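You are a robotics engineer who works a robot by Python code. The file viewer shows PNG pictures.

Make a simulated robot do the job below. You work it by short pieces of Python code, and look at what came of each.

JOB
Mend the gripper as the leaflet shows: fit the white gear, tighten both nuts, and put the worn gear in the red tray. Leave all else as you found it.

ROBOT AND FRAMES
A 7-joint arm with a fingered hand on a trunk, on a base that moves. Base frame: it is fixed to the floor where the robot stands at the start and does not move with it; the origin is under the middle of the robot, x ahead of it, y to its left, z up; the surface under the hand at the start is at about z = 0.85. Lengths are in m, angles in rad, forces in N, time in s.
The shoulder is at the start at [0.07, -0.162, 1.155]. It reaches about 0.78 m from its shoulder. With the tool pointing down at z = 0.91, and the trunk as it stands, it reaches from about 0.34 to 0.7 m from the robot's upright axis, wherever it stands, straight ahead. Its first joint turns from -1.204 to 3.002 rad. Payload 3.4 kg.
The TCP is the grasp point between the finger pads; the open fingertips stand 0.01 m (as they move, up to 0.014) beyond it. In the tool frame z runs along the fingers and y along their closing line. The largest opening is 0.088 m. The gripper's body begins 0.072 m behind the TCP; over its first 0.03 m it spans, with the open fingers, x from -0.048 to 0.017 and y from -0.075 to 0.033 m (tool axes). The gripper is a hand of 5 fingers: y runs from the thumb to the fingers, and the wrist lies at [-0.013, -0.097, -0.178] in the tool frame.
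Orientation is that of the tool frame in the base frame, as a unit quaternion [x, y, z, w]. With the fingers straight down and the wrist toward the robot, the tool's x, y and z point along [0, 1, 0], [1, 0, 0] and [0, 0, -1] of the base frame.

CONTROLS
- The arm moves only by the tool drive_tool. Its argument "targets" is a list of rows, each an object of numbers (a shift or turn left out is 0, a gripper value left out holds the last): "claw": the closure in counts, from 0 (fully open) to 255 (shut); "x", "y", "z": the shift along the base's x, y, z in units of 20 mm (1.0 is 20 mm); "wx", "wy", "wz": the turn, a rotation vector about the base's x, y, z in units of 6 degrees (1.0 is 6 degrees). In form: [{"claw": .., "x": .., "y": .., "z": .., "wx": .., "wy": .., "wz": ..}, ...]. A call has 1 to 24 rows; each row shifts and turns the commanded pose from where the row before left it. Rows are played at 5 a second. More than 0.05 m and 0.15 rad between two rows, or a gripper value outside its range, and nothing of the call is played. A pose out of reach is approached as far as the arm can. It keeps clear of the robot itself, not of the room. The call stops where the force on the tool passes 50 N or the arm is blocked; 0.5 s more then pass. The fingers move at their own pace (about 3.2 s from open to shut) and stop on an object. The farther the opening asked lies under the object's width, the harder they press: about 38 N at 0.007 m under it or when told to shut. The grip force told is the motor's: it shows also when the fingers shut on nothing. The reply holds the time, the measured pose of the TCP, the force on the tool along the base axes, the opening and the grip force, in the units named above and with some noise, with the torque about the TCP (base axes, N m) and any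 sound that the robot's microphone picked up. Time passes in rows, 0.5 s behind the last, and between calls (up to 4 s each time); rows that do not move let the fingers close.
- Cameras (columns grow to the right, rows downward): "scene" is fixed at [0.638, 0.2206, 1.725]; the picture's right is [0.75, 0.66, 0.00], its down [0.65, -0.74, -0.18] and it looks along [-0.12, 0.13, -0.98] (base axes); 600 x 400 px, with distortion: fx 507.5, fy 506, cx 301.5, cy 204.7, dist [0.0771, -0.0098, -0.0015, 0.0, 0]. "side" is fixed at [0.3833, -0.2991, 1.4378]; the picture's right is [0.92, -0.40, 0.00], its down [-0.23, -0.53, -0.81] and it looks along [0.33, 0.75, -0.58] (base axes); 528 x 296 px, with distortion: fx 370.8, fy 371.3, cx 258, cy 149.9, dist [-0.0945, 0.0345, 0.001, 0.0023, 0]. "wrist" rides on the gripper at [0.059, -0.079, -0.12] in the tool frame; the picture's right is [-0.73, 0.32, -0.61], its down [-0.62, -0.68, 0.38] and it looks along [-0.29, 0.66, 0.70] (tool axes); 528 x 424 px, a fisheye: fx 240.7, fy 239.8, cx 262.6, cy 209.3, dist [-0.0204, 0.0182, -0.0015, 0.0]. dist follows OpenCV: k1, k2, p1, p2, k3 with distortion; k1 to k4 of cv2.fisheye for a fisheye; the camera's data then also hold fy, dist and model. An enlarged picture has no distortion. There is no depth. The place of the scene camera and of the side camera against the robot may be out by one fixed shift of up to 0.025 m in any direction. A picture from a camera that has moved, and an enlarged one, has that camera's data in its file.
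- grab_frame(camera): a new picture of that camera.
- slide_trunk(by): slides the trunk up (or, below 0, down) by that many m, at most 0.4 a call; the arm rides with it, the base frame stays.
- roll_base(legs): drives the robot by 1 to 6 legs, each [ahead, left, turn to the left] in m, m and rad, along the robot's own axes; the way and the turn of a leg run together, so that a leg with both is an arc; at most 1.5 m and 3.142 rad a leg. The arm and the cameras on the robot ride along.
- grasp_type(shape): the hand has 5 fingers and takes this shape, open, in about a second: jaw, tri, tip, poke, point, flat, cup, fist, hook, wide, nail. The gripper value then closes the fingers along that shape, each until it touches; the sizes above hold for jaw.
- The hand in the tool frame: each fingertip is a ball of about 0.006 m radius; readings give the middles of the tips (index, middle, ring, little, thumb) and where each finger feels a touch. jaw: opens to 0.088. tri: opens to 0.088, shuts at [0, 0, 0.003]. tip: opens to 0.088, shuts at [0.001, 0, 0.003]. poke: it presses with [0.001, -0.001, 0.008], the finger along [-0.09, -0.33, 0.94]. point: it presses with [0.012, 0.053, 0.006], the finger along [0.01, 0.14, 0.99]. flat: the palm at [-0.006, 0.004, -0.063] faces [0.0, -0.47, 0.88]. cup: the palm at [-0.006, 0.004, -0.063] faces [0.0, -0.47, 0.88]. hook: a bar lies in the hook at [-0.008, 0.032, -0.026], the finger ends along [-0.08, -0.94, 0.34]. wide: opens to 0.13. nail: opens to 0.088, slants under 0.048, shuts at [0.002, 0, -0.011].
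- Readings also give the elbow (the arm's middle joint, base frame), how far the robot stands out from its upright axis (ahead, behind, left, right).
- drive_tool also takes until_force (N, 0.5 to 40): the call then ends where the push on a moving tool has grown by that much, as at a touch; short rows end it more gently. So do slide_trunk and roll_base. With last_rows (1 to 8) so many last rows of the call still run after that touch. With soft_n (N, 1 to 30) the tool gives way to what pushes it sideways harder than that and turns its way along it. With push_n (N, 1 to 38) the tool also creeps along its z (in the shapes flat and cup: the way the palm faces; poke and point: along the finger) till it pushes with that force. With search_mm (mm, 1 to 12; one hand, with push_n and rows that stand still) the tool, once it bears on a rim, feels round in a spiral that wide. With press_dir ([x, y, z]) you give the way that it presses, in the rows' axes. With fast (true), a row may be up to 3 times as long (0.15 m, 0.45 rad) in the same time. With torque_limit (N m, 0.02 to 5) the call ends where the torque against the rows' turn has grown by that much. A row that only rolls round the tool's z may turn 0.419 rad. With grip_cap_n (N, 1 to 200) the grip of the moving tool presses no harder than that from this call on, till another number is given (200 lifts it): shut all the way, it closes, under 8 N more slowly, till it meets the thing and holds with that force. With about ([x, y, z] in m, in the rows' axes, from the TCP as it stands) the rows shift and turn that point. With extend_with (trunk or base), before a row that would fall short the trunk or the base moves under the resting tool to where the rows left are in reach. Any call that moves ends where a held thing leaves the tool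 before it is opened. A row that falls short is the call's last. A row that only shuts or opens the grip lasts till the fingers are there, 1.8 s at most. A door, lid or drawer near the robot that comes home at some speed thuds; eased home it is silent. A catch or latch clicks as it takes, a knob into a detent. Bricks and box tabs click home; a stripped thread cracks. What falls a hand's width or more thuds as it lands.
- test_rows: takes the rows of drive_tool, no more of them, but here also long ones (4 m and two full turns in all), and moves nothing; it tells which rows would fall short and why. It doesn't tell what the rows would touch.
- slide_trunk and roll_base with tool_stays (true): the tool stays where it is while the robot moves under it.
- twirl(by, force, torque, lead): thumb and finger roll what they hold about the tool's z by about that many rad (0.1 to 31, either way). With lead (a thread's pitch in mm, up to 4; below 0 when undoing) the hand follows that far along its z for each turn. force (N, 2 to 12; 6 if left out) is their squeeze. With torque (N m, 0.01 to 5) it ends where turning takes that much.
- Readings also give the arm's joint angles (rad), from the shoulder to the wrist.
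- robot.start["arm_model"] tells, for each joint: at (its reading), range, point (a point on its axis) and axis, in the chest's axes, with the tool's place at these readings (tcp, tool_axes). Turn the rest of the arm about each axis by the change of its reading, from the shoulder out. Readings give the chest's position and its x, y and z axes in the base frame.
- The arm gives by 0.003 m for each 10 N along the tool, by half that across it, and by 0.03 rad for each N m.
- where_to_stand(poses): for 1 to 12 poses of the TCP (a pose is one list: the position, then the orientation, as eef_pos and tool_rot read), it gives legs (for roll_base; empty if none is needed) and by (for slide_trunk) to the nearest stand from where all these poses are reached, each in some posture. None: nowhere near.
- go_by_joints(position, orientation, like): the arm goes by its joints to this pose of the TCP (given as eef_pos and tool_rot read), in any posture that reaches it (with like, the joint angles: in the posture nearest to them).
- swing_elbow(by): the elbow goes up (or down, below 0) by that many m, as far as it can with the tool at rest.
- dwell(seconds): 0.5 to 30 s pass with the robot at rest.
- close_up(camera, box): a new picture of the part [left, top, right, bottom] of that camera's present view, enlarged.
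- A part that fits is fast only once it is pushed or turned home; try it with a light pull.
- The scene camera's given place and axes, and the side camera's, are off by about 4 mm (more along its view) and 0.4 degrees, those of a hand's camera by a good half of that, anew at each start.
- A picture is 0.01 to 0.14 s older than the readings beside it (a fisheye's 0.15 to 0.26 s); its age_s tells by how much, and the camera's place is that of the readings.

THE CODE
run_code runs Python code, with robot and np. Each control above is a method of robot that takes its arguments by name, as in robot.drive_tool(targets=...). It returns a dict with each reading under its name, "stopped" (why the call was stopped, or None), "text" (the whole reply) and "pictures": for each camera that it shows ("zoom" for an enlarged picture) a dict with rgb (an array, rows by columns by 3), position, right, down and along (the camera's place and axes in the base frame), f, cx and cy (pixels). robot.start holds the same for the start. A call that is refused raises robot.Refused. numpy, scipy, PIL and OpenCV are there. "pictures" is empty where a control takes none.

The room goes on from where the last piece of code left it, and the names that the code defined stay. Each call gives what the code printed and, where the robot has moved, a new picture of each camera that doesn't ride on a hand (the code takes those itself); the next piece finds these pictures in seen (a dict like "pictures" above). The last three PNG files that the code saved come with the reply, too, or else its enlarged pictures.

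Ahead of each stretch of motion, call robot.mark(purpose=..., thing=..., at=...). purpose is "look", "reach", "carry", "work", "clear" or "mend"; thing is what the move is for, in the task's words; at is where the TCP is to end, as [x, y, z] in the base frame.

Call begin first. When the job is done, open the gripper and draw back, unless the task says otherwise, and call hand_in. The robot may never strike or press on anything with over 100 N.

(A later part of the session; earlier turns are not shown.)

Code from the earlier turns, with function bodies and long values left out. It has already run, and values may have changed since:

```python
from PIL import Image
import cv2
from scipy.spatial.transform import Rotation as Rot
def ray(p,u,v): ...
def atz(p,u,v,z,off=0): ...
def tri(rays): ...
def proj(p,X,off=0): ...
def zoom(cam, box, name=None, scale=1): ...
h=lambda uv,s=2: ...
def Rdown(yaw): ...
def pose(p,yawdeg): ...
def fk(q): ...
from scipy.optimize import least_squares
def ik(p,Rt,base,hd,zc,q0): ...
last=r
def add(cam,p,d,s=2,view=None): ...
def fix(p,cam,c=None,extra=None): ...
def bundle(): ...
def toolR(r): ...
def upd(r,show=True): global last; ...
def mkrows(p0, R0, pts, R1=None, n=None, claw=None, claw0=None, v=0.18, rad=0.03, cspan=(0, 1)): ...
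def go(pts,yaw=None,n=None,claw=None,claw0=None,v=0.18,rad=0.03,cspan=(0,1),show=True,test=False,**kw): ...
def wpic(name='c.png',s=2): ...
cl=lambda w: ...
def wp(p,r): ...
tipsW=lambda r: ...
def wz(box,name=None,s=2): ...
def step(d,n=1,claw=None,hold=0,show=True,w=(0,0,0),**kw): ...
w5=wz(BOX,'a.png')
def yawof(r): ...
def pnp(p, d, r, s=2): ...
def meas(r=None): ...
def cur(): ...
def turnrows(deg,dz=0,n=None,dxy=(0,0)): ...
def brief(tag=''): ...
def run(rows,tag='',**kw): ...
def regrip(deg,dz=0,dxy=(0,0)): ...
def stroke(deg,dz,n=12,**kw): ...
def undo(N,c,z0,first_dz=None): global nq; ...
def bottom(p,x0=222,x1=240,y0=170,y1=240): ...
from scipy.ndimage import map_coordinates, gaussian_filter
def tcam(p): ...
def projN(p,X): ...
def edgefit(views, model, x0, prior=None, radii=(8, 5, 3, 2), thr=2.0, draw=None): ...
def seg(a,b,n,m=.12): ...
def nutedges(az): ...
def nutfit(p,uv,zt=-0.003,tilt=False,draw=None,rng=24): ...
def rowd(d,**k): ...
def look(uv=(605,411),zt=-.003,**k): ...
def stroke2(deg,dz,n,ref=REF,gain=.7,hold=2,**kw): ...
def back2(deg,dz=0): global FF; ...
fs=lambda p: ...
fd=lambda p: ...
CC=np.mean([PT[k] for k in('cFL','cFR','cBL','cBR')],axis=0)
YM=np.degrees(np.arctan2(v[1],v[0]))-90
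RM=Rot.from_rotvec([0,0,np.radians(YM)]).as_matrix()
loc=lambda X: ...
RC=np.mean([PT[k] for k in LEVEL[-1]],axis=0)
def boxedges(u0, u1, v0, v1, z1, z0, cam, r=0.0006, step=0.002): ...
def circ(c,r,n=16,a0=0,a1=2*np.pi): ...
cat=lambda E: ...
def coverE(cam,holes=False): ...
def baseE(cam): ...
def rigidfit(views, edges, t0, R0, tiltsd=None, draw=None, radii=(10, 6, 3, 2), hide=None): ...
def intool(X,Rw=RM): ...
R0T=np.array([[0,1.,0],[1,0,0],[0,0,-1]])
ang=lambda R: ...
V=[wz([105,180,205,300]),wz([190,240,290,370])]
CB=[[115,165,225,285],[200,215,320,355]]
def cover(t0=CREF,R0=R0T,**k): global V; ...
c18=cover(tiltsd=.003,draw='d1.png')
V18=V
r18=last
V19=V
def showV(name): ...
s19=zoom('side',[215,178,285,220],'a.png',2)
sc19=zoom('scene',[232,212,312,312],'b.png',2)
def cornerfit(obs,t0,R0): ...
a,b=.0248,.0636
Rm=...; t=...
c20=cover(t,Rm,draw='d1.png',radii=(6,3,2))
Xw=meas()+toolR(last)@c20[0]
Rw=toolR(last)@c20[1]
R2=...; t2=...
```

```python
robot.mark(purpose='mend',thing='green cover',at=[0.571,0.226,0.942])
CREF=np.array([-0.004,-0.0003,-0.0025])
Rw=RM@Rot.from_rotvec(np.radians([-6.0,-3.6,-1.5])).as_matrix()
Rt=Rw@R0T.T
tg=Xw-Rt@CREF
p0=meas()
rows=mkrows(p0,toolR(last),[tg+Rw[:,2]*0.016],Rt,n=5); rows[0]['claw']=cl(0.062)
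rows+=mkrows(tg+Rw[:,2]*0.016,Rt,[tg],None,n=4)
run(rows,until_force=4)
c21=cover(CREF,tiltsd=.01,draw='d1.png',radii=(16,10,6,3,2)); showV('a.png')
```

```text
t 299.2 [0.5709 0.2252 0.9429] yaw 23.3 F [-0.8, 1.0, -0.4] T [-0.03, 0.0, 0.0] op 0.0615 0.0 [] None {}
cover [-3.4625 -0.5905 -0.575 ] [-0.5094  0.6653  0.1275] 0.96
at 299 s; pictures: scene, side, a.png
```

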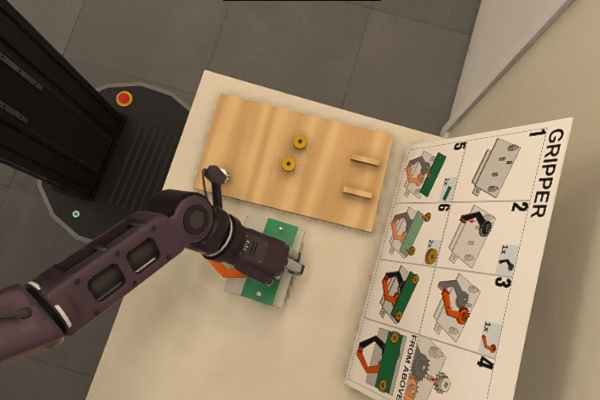

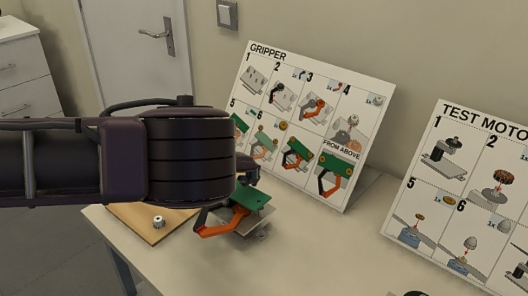

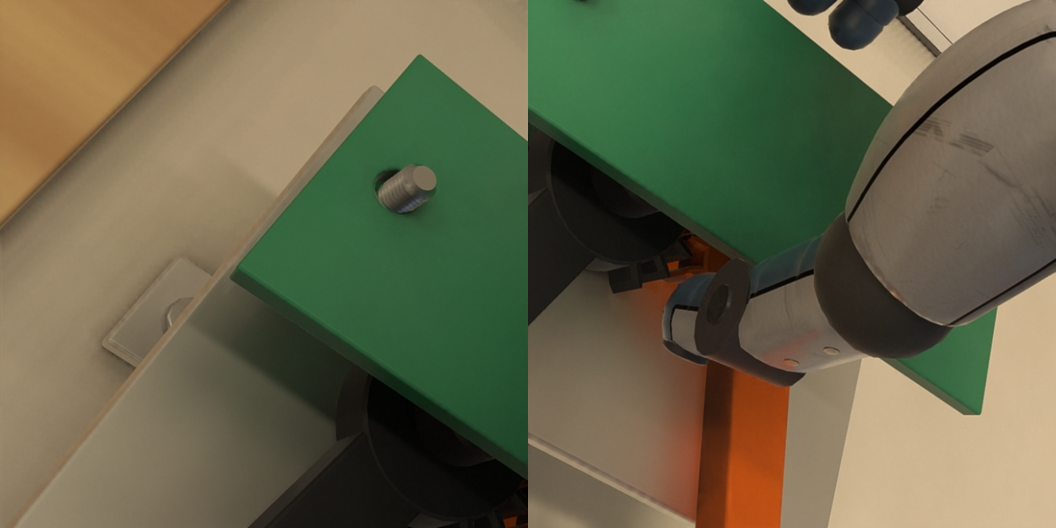

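```python
d=toolR(last)@(c21[0]-CREF)
run([rowd(d,claw=cl(0.056))])
c22=cover(c21[0]-[0,0,.002],tiltsd=.01)
d=toolR(last)@(c22[0]-CREF)*.6
run([rowd(d,claw=cl(0.038))]+[dict(x=0.)]*3,grip_cap_n=12)
print(last['fingertips'])
c23=cover(c22[0],draw='d1.png'); V23=V; r23=last
Image.fromarray(V[0]['rgb']).resize((1056,1056),Image.BICUBIC).save('a.png')
Image.fromarray(V[1]['rgb']).resize((1056,1056),Image.BICUBIC).save('b.png')
s23=zoom('side',[215,172,285,214],'c.png',2)
```

```text
t 299.9 [0.5711 0.2252 0.9405] yaw 23.3 F [-0.4, -0.7, 0.1] T [0.04, -0.01, -0.02] op 0.0514 0.1 [[-0.0066, 0.0268, 0.0034]] None {}
cover [-4.0309  0.4172 -4.2502] [-0.5256  0.5893  0.1406] 0.94
 t 301.2 [0.5723 0.2255 0.9445] yaw 23.4 F [-0.05, -0.17, 1.52] T [-0.03, 0.04, 0.0] op 0.0374 5.9 [[0.0104, 0.0242, 0.0092], [-0.0051, 0.0244, 0.01], [-0.0023, -0.025, 0.0082]] None {}
[[0.0067, 0.024, 0.0025], [-0.0074, 0.0259, 0.0038], [-0.0204, -0.0063, -0.0506], [-0.0298, -0.0075, -0.0545], [0.0001, -0.0233, 0.0012]]
cover [ -3.754   -4.3616 -12.5174] [ 7.0452 -0.4255  1.402 ] 0.86
at 301 s; pictures: scene, side, a.png, b.png, c.png
```

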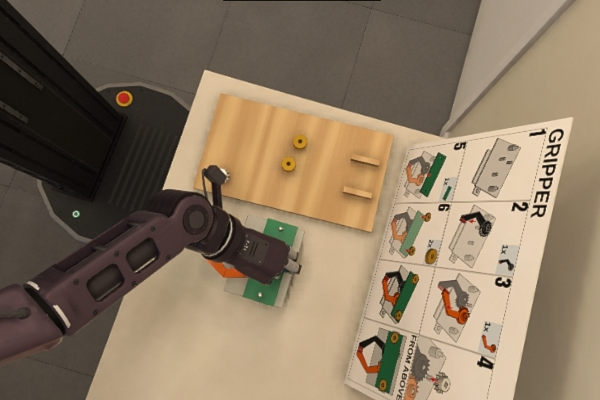

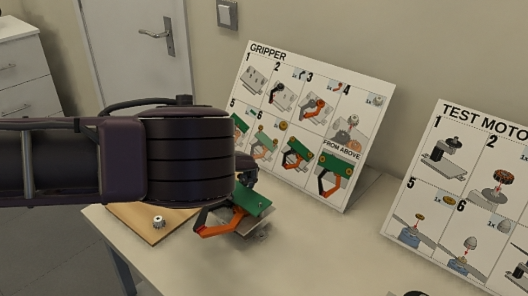

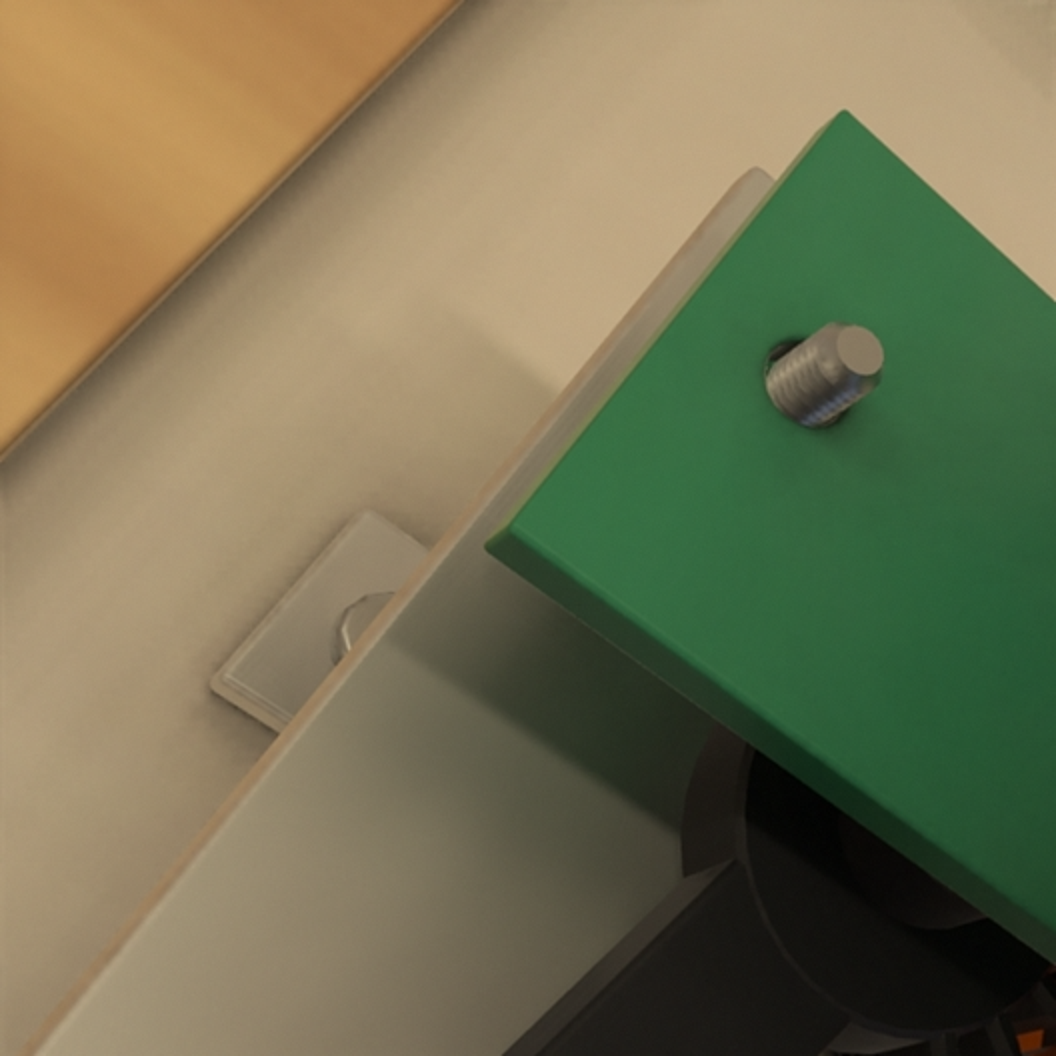

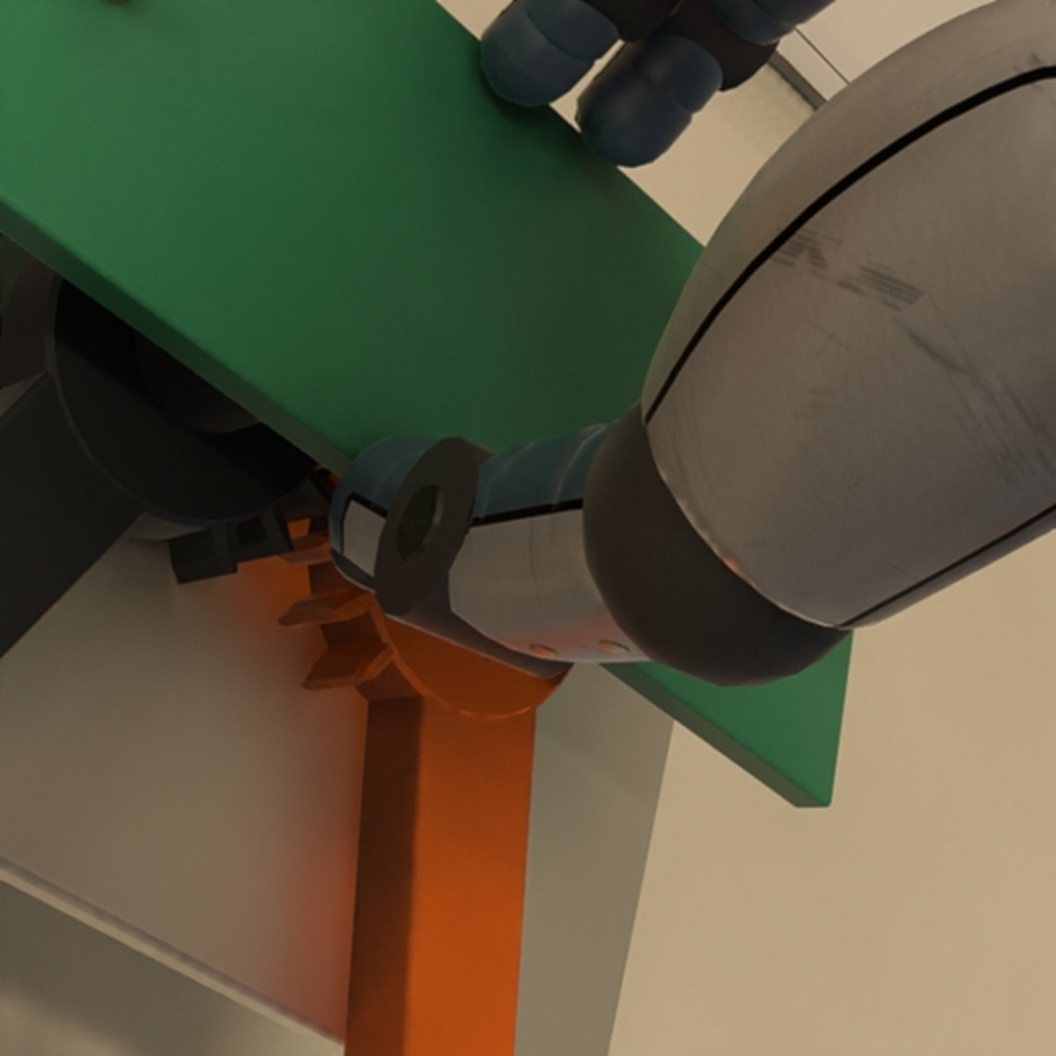

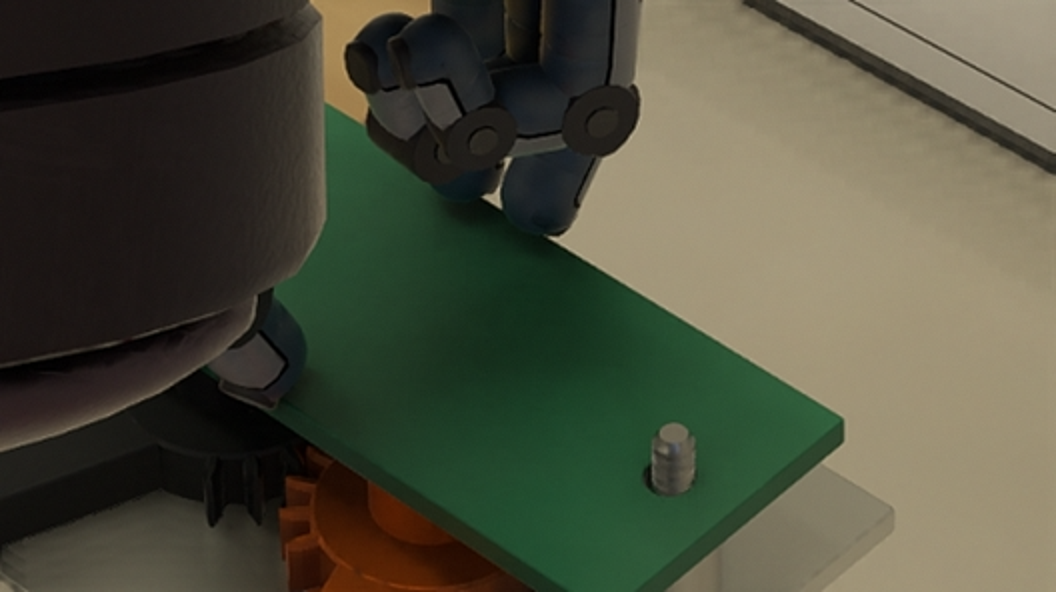

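```python
import inspect
def edgefit(views,model,x0,prior=None,radii=(8,5,3,2),thr=2.0,draw=None):
    global NIN
    x=np.array(x0,float)
    ims=[gaussian_filter(np.sqrt(p['rgb'].astype(float))*16,(.7,.7,0)) for p in views]
    for rad in radii:
        T=[]
        for p,im in zip(views,ims):
            X,D=model(x,p); U=projN(p,X); t=projN(p,X+D*1e-4)-U; t/=np.linalg.norm(t,axis=1)[:,None]+1e-12; N=np.column_stack([-t[:,1],t[:,0]])
            s=np.arange(-rad-.5,rad+.51,.25); S=U[:,None]+s[None,:,None]*N[:,None]
            V=np.stack([sum(map_coordinates(im[...,c],[S[...,1]+k*t[:,None,1],S[...,0]+k*t[:,None,0]],order=1,mode='nearest') for k in(-1,0,1))/3 for c in range(3)],-1)
            G=np.linalg.norm(V[:,4:]-V[:,:-4],axis=2); sc_=s[2:-2]
            k=np.argmax(G*np.exp(-.5*(sc_/(rad*1.2))**2),1); g=G[np.arange(len(k)),k]
            ok=(g>thr)&(k>0)&(k<len(sc_)-1)&(U[:,0]>3)&(U[:,1]>3)&(U[:,0]<im.shape[1]-4)&(U[:,1]<im.shape[0]-4)
            T.append((U+sc_[k][:,None]*N,N,ok))
        def f(x):
            o=[(((projN(p,model(x,p)[0])-E)*N).sum(1))[ok] for p,(E,N,ok) in zip(views,T)]
            return np.concatenate(o+([prior(x)] if prior else []))
        s_=least_squares(f,x,loss='cauchy',f_scale=max(.5,rad/4),x_scale='jac'); x=s_.x
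    m=sum(int(t[2].sum()) for t in T); NIN=int((abs(s_.fun[:m])<.8).sum())
    if draw:
        out=[]
        for p in views:
            sc=2 if len(views)==1 else 1.5 if len(views)==2 else 1
            im=cv2.resize(p['rgb'],None,fx=sc,fy=sc,interpolation=cv2.INTER_CUBIC)
            for u in (projN(p,model(x,p)[0])+.5)*sc-.5:
                if abs(u).max()<5000: cv2.circle(im,(int(round(u[0])),int(round(u[1]))),1,(255,0,255),-1)
            out.append(im)
        H=max(o.shape[0] for o in out)
        Image.fromarray(np.hstack([np.pad(o,((0,H-o.shape[0]),(0,0),(0,0))) for o in out])).save(draw)
    return x,NIN/max(m,1)
def cover(t0=None,R0=R0T,**k):
    global V
    V=[wz(b) for b in CB]; c=rigidfit(V,coverE,CREF if t0 is None else t0,R0,**k); print('cover',c[0]*1000,ang(c[1]),c[2],NIN); return c
CREF=np.array([0.0012,-0.0003,-0.0025])
Rt=Rdown(np.radians(YM)); tg=meas(r18)+Rt@(c18[0]-CREF)+[0,0,0.0005]
p0=meas()
rows=mkrows(p0,toolR(last),[tg+[0,0,0.012]],Rt,n=5); rows[0]['claw']=cl(0.062); rows[0]['z']+=.08; rows[-1]['z']-=.08
rows+=mkrows(tg+[0,0,0.012],Rt,[tg],None,n=4)
run(rows)
c24=cover(tiltsd=.005,draw='a.png',radii=(16,10,6,3,2))
```

```text
t 303.5 [0.5752 0.2203 0.9332] yaw 24.6 F [0.4, -0.4, 0.2] T [-0.03, 0.03, 0.0] op 0.0607 0.0 [] None {}
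cover [ 0.2362 -0.5302 -5.1964] [ 0.1456  0.383  -0.2999] 0.92 135
at 304 s; pictures: scene, side, a.png
```

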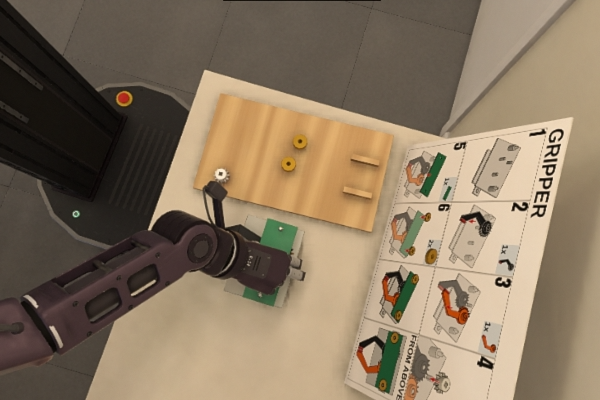

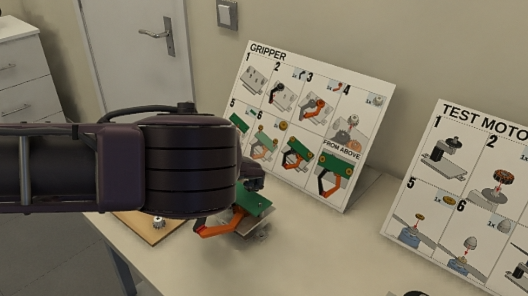

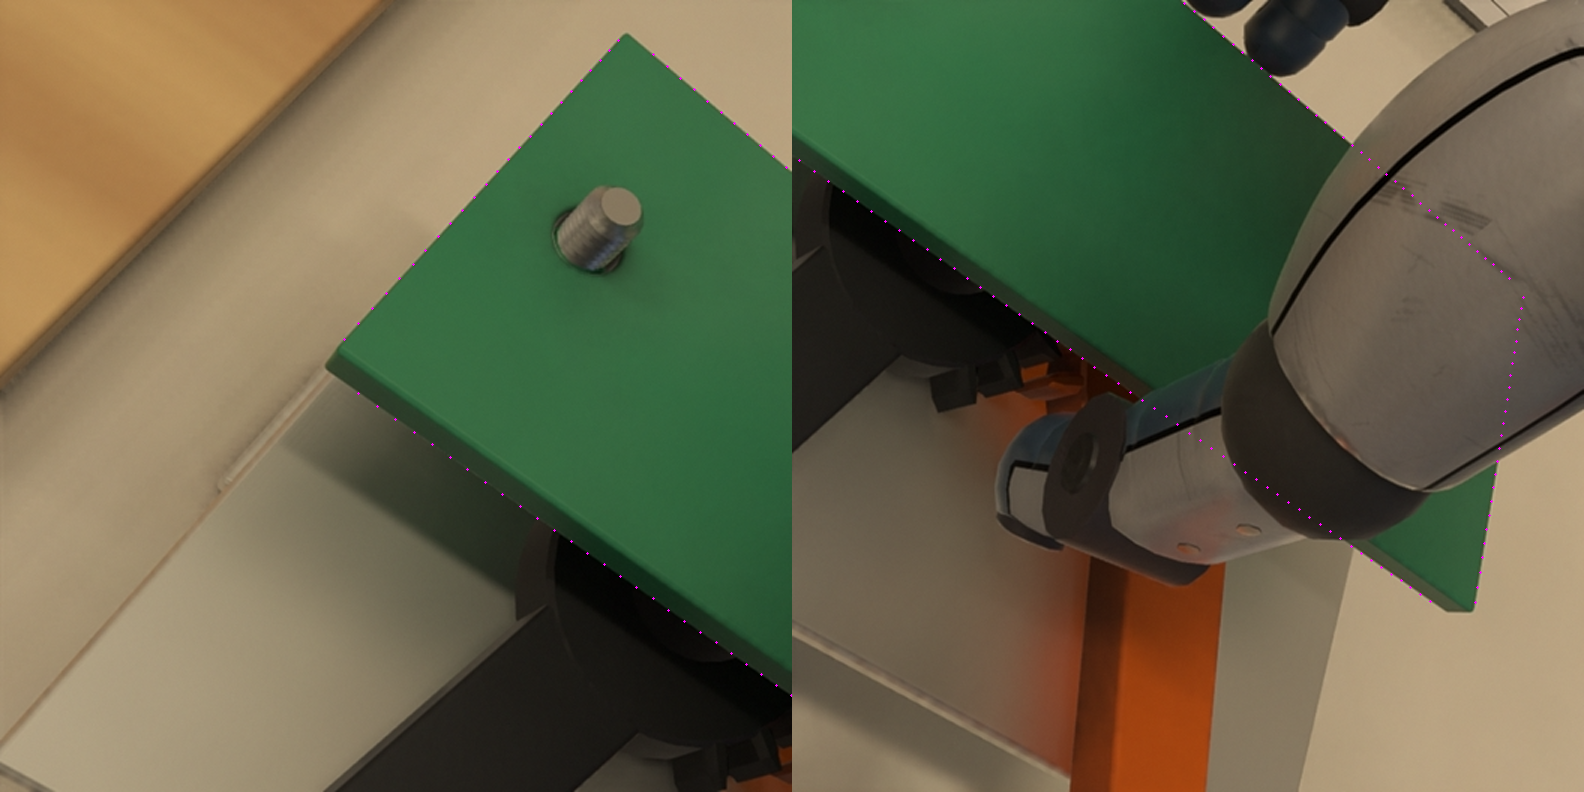

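```python
CREF=np.array([0.0008,-0.0003,-0.003])
d=toolR(last)@(c24[0]-CREF)
run([rowd(d,claw=cl(0.058))])
c25=cover(tiltsd=.005)
assert NIN>100 and np.linalg.norm(c25[0]-CREF)<0.0016
run([dict(claw=cl(0.038))]+[dict(x=0.)]*3,grip_cap_n=12)
print(last['fingertips'])
c26=cover(c25[0],draw='a.png'); V26=V; r26=last
s26=zoom('side',[215,172,285,214],'c.png',2)
```

```text
t 304.2 [0.5743 0.2202 0.9346] yaw 24.6 F [-0.2, -0.6, -0.7] T [0.03, 0.01, -0.04] op 0.0569 0.0 [] None {}
cover [ 0.8124  0.1422 -3.9637] [ 0.1385  0.4087 -0.0712] 0.92 133
 t 305.8 [0.5744 0.2203 0.9345] yaw 24.6 F [0.29, 0.06, 0.09] T [0.02, -0.01, 0.0] op 0.0444 11.9 [[0.0067, 0.0245, 0.0033], [-0.0074, 0.026, 0.0033], [-0.0003, -0.0252, 0.002]] None {}
[[0.0069, 0.0288, 0.0028], [-0.007, 0.0292, 0.0036], [-0.0208, -0.0055, -0.0513], [-0.0301, -0.0072, -0.0562], [0.0004, -0.0287, 0.0018]]
cover [ 0.9427 -0.1409 -3.6618] [0.133  0.4759 0.1098] 0.92 130
at 306 s; pictures: scene, side, a.png, c.png
```

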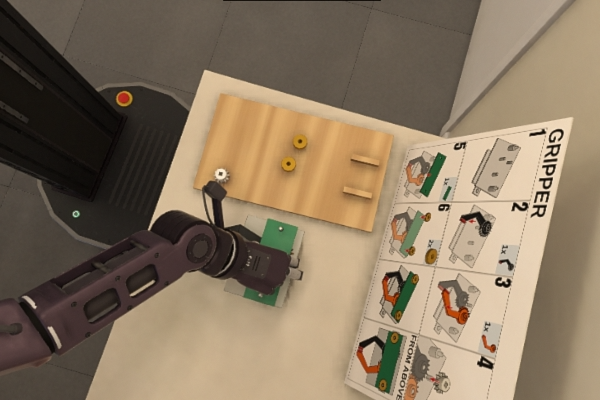

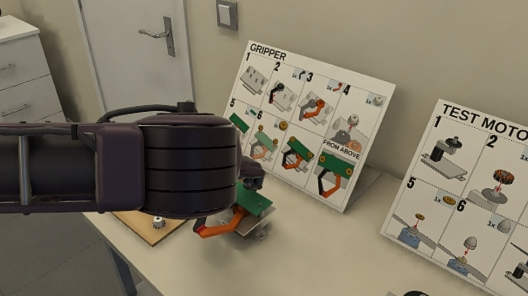

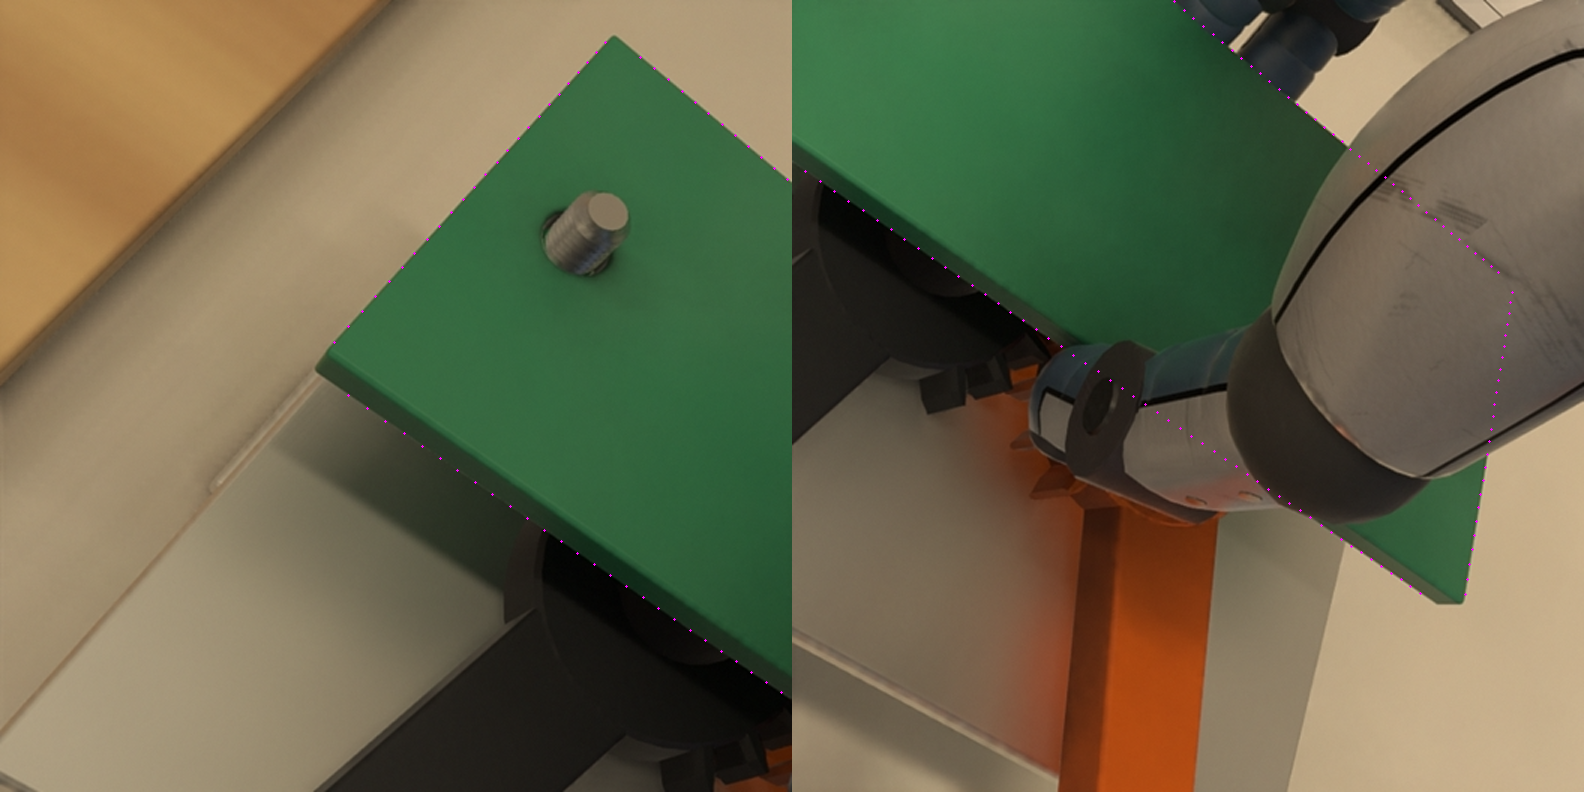

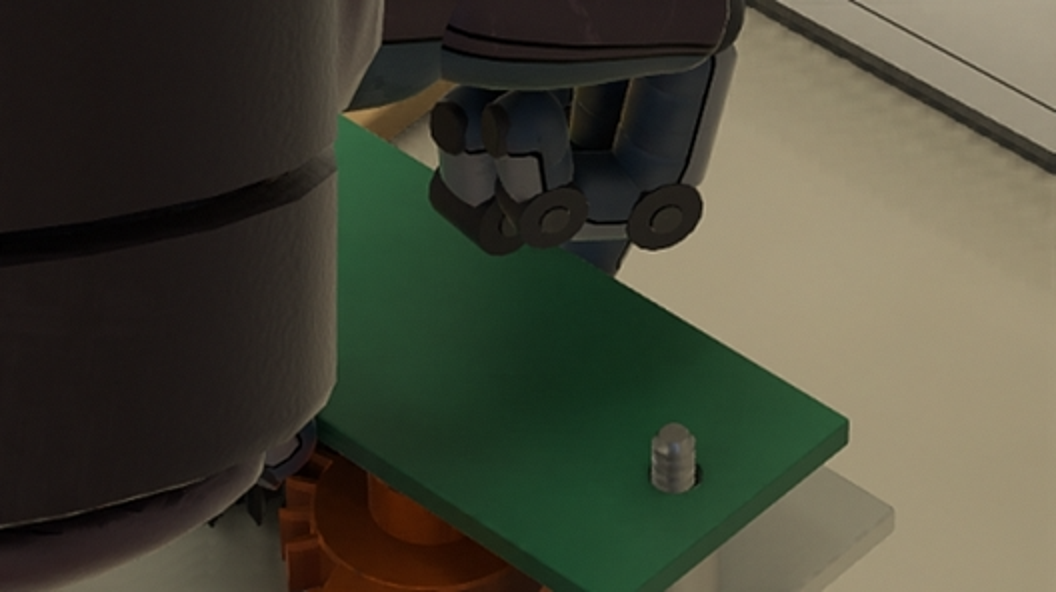

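```python
robot.mark(purpose='carry',thing='green cover',at=[0.589,0.435,0.875])
c=c26; CL=[]
for i in range(3):
    run([dict(z=z/20) for z in (1.5,2.5,2)]+[dict(x=0.)]*2)
    c=cover(c[0],c[1],draw='a.png'); CL.append((V,c,last,zoom('side',[215,172,285,214],'c.png',2)))
    if last['stopped'] or NIN<100 or np.abs(ang(c[1])).max()>2.5 or np.linalg.norm(last['mean force'])>2: break
```

```text
t 306.9 [0.576  0.2206 0.9408] yaw 24.6 F [-0.09, -0.03, -0.58] T [-0.01, 0.0, 0.04] op 0.0443 12.4 [[0.0064, 0.0253, 0.0035], [-0.008, 0.0248, 0.0026], [0.0001, -0.0252, 0.0021]] None {}
cover [ 1.027  -0.1967 -3.4413] [-1.1299  0.4172  0.111 ] 0.88 124
 t 308.0 [0.576  0.2198 0.9469] yaw 24.6 F [-0.33, 0.36, -0.93] T [0.0, -0.03, 0.01] op 0.044 12.3 [[0.0069, 0.0254, 0.0035], [-0.007, 0.0252, 0.0034], [-0.0005, -0.0252, 0.0019]] None {}
cover [ 1.1803 -0.3051 -3.4873] [-1.7108  0.608   0.0506] 0.9 128
 t 309.1 [0.5765 0.2192 0.9524] yaw 24.6 F [-0.36, 0.11, -0.9] T [-0.02, -0.01, 0.0] op 0.044 12.5 [[0.0069, 0.0246, 0.0031], [-0.0066, 0.0249, 0.0032], [-0.0009, -0.0246, 0.0018]] None {}
cover [ 1.1159 -0.2931 -3.4407] [-1.5596  0.5475  0.1601] 0.88 125
at 309 s; pictures: scene, side, a.png, c.png
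```

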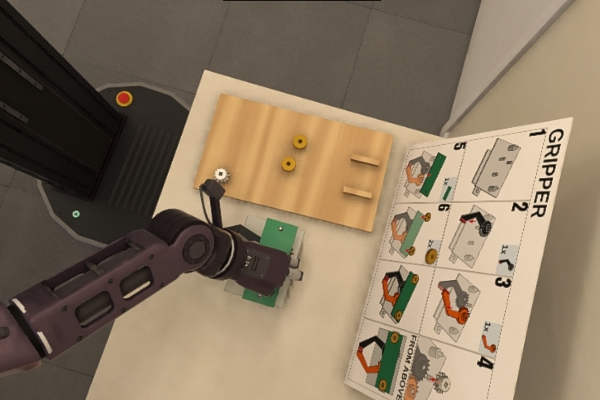

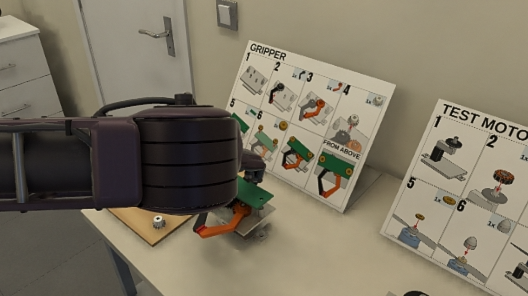

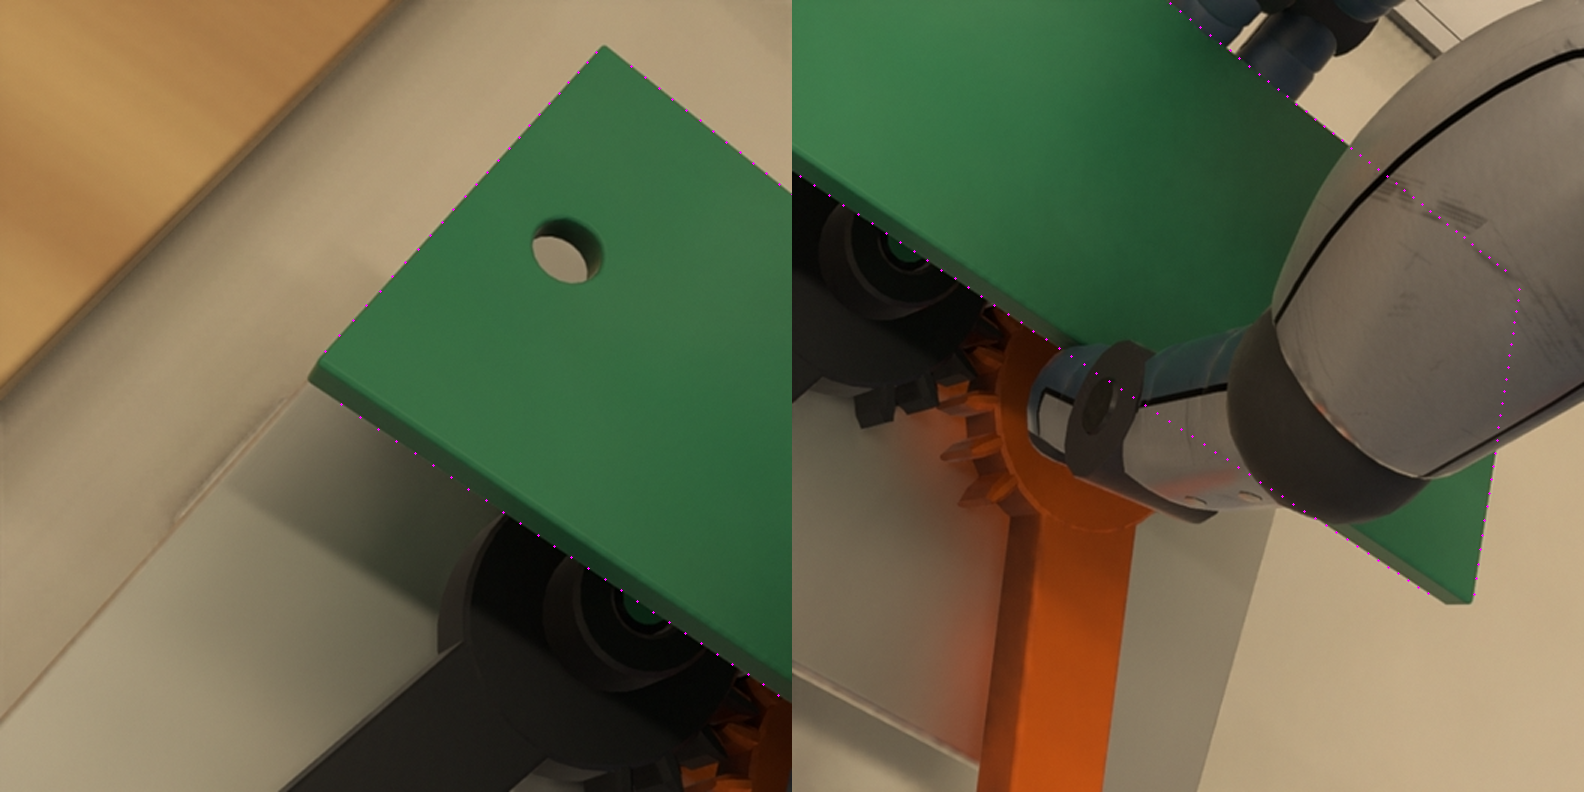

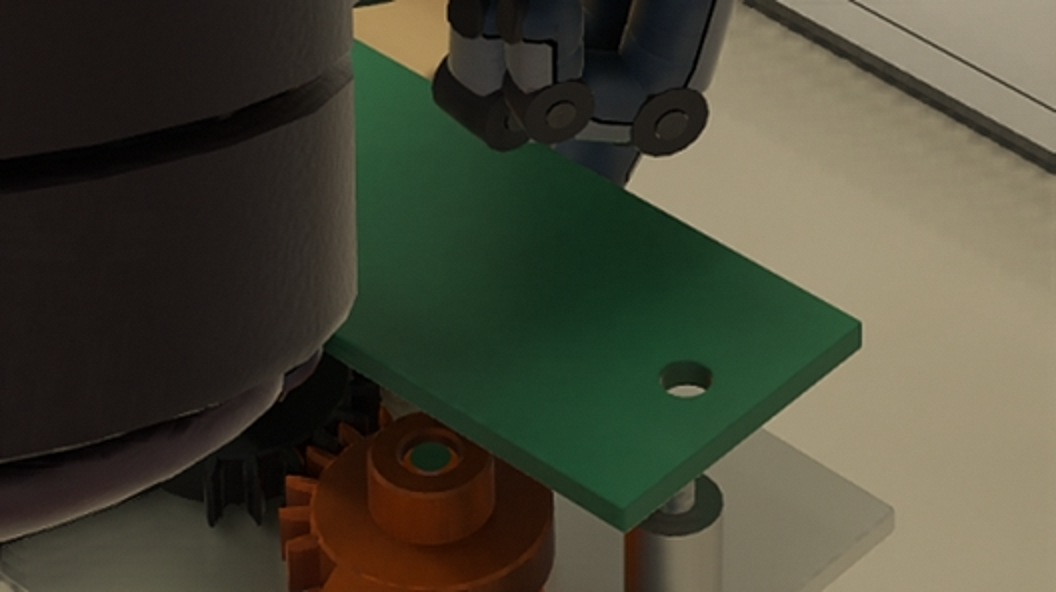

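```python
p0=meas(); Rr=Rdown(np.radians(27.3))
tg=RC+[0,0,0.005]-Rr@c[0]
go([p0+[0,0,0.028],[tg[0],tg[1],0.98],tg+[0,0,0.010]],27.3,v=0.14,rad=0.04,show=False); brief()
c=cover(c[0],c[1],draw='a.png')
s27=zoom('side',[180,135,268,184],'c.png',2)
print(tg,last['joint angles'])
```

```text
t 313.0 [0.587  0.4361 0.8851] yaw 27.5 F [-0.4, -0.4, -1.1] T [0.0, 0.0, 0.0] op 0.0437 11.9 [[0.0077, 0.0242, 0.0032], [-0.0084, 0.0255, 0.0043], [0.001, -0.0249, 0.003]] None {}
cover [ 1.2556 -0.2453 -3.2824] [ 0.5625  0.7826 -0.3193] 0.94 130
[0.5888 0.4352 0.8745] [1.33, 0.047, -2.0, 0.838, -2.133, 0.698, -1.967]
at 313 s; pictures: scene, side, a.png, c.png
```

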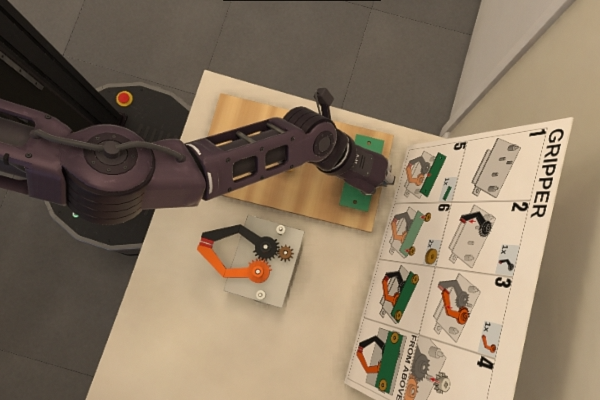

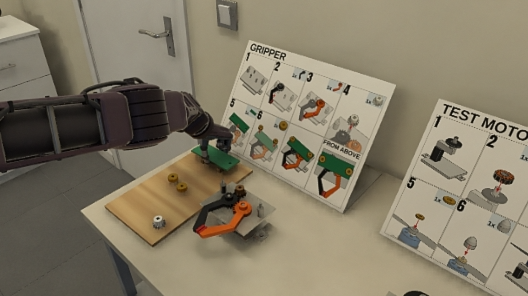

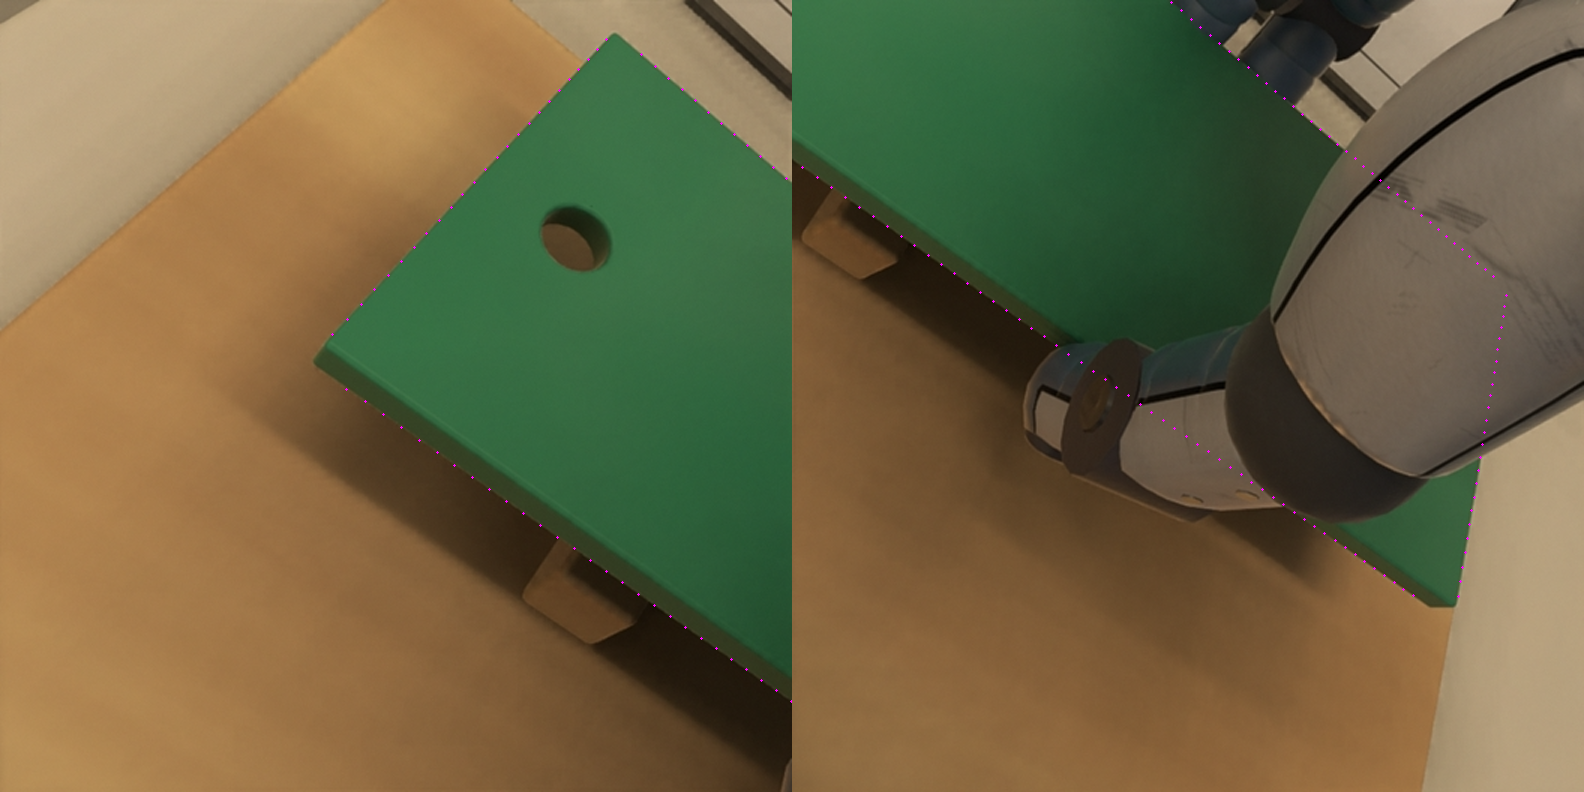

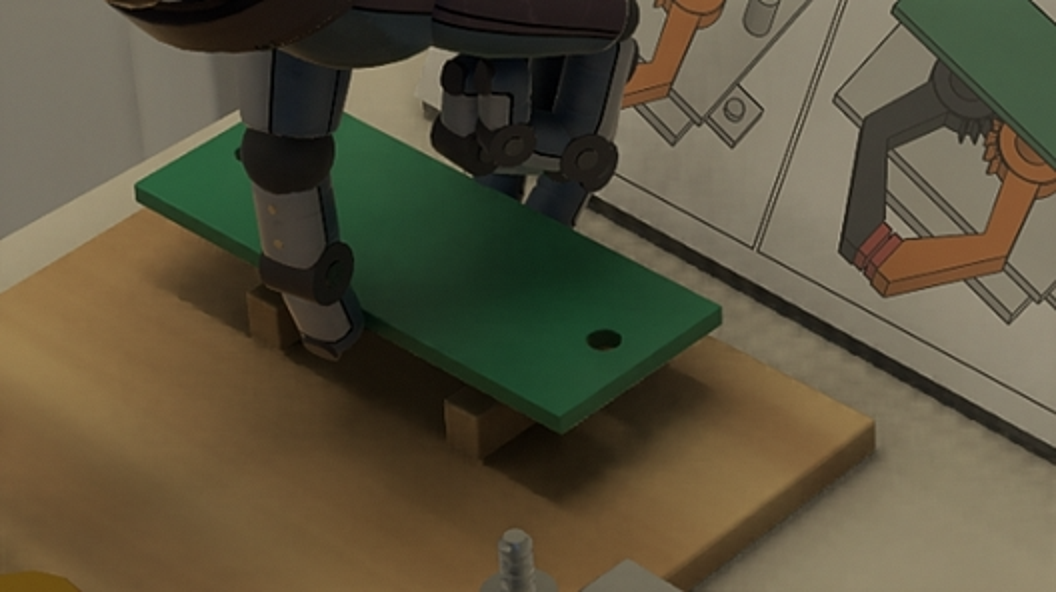

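```python
run([dict(z=-0.003/.02)]*2+[dict(z=-0.0012/.02)]*6,until_force=3.0)
c=cover(c[0],c[1])
robot.mark(purpose='clear',thing='green cover',at=[0.587,0.436,0.93])
if meas()[2]<0.8765:
    run([dict(claw=cl(0.064))])
    c28=cover(c[0],c[1]); r28=last; COV=meas()+toolR(last)@c28[0]; print(COV)
gA=zoom('scene',[255,232,315,272],'a.png',2)
gB=zoom('scene',[270,243,302,264],'b.png',2)
gS=zoom('side',[212,178,268,210],'c.png',2)
```

```text
t 315.0 [0.5876 0.4359 0.8748] yaw 27.5 F [0.5, -0.4, 0.3] T [0.01, -0.03, 0.02] op 0.0437 12.0 [[0.0079, 0.0248, 0.0028], [-0.0078, 0.0255, 0.0037], [0.001, -0.0256, 0.0031]] stopped in row 8: the force on the tool changed by as much as was asked; the commanded pose now lies on the row's line, as far along as the tool got {}
cover [ 1.3584 -0.3279 -3.5993] [ 0.0539  0.1514 -0.5307] 0.92 130
 t 316.0 [0.5874 0.4355 0.8744] yaw 27.3 F [0.0, -0.21, 0.47] T [0.01, 0.0, -0.01] op 0.0664 0.0 [] None {}
cover [ 1.3805 -0.2705 -3.8055] [ 0.172   0.1938 -0.448 ] 0.88 127
[0.5865 0.4366 0.8782]
at 316 s; pictures: scene, side, a.png, b.png, c.png
```

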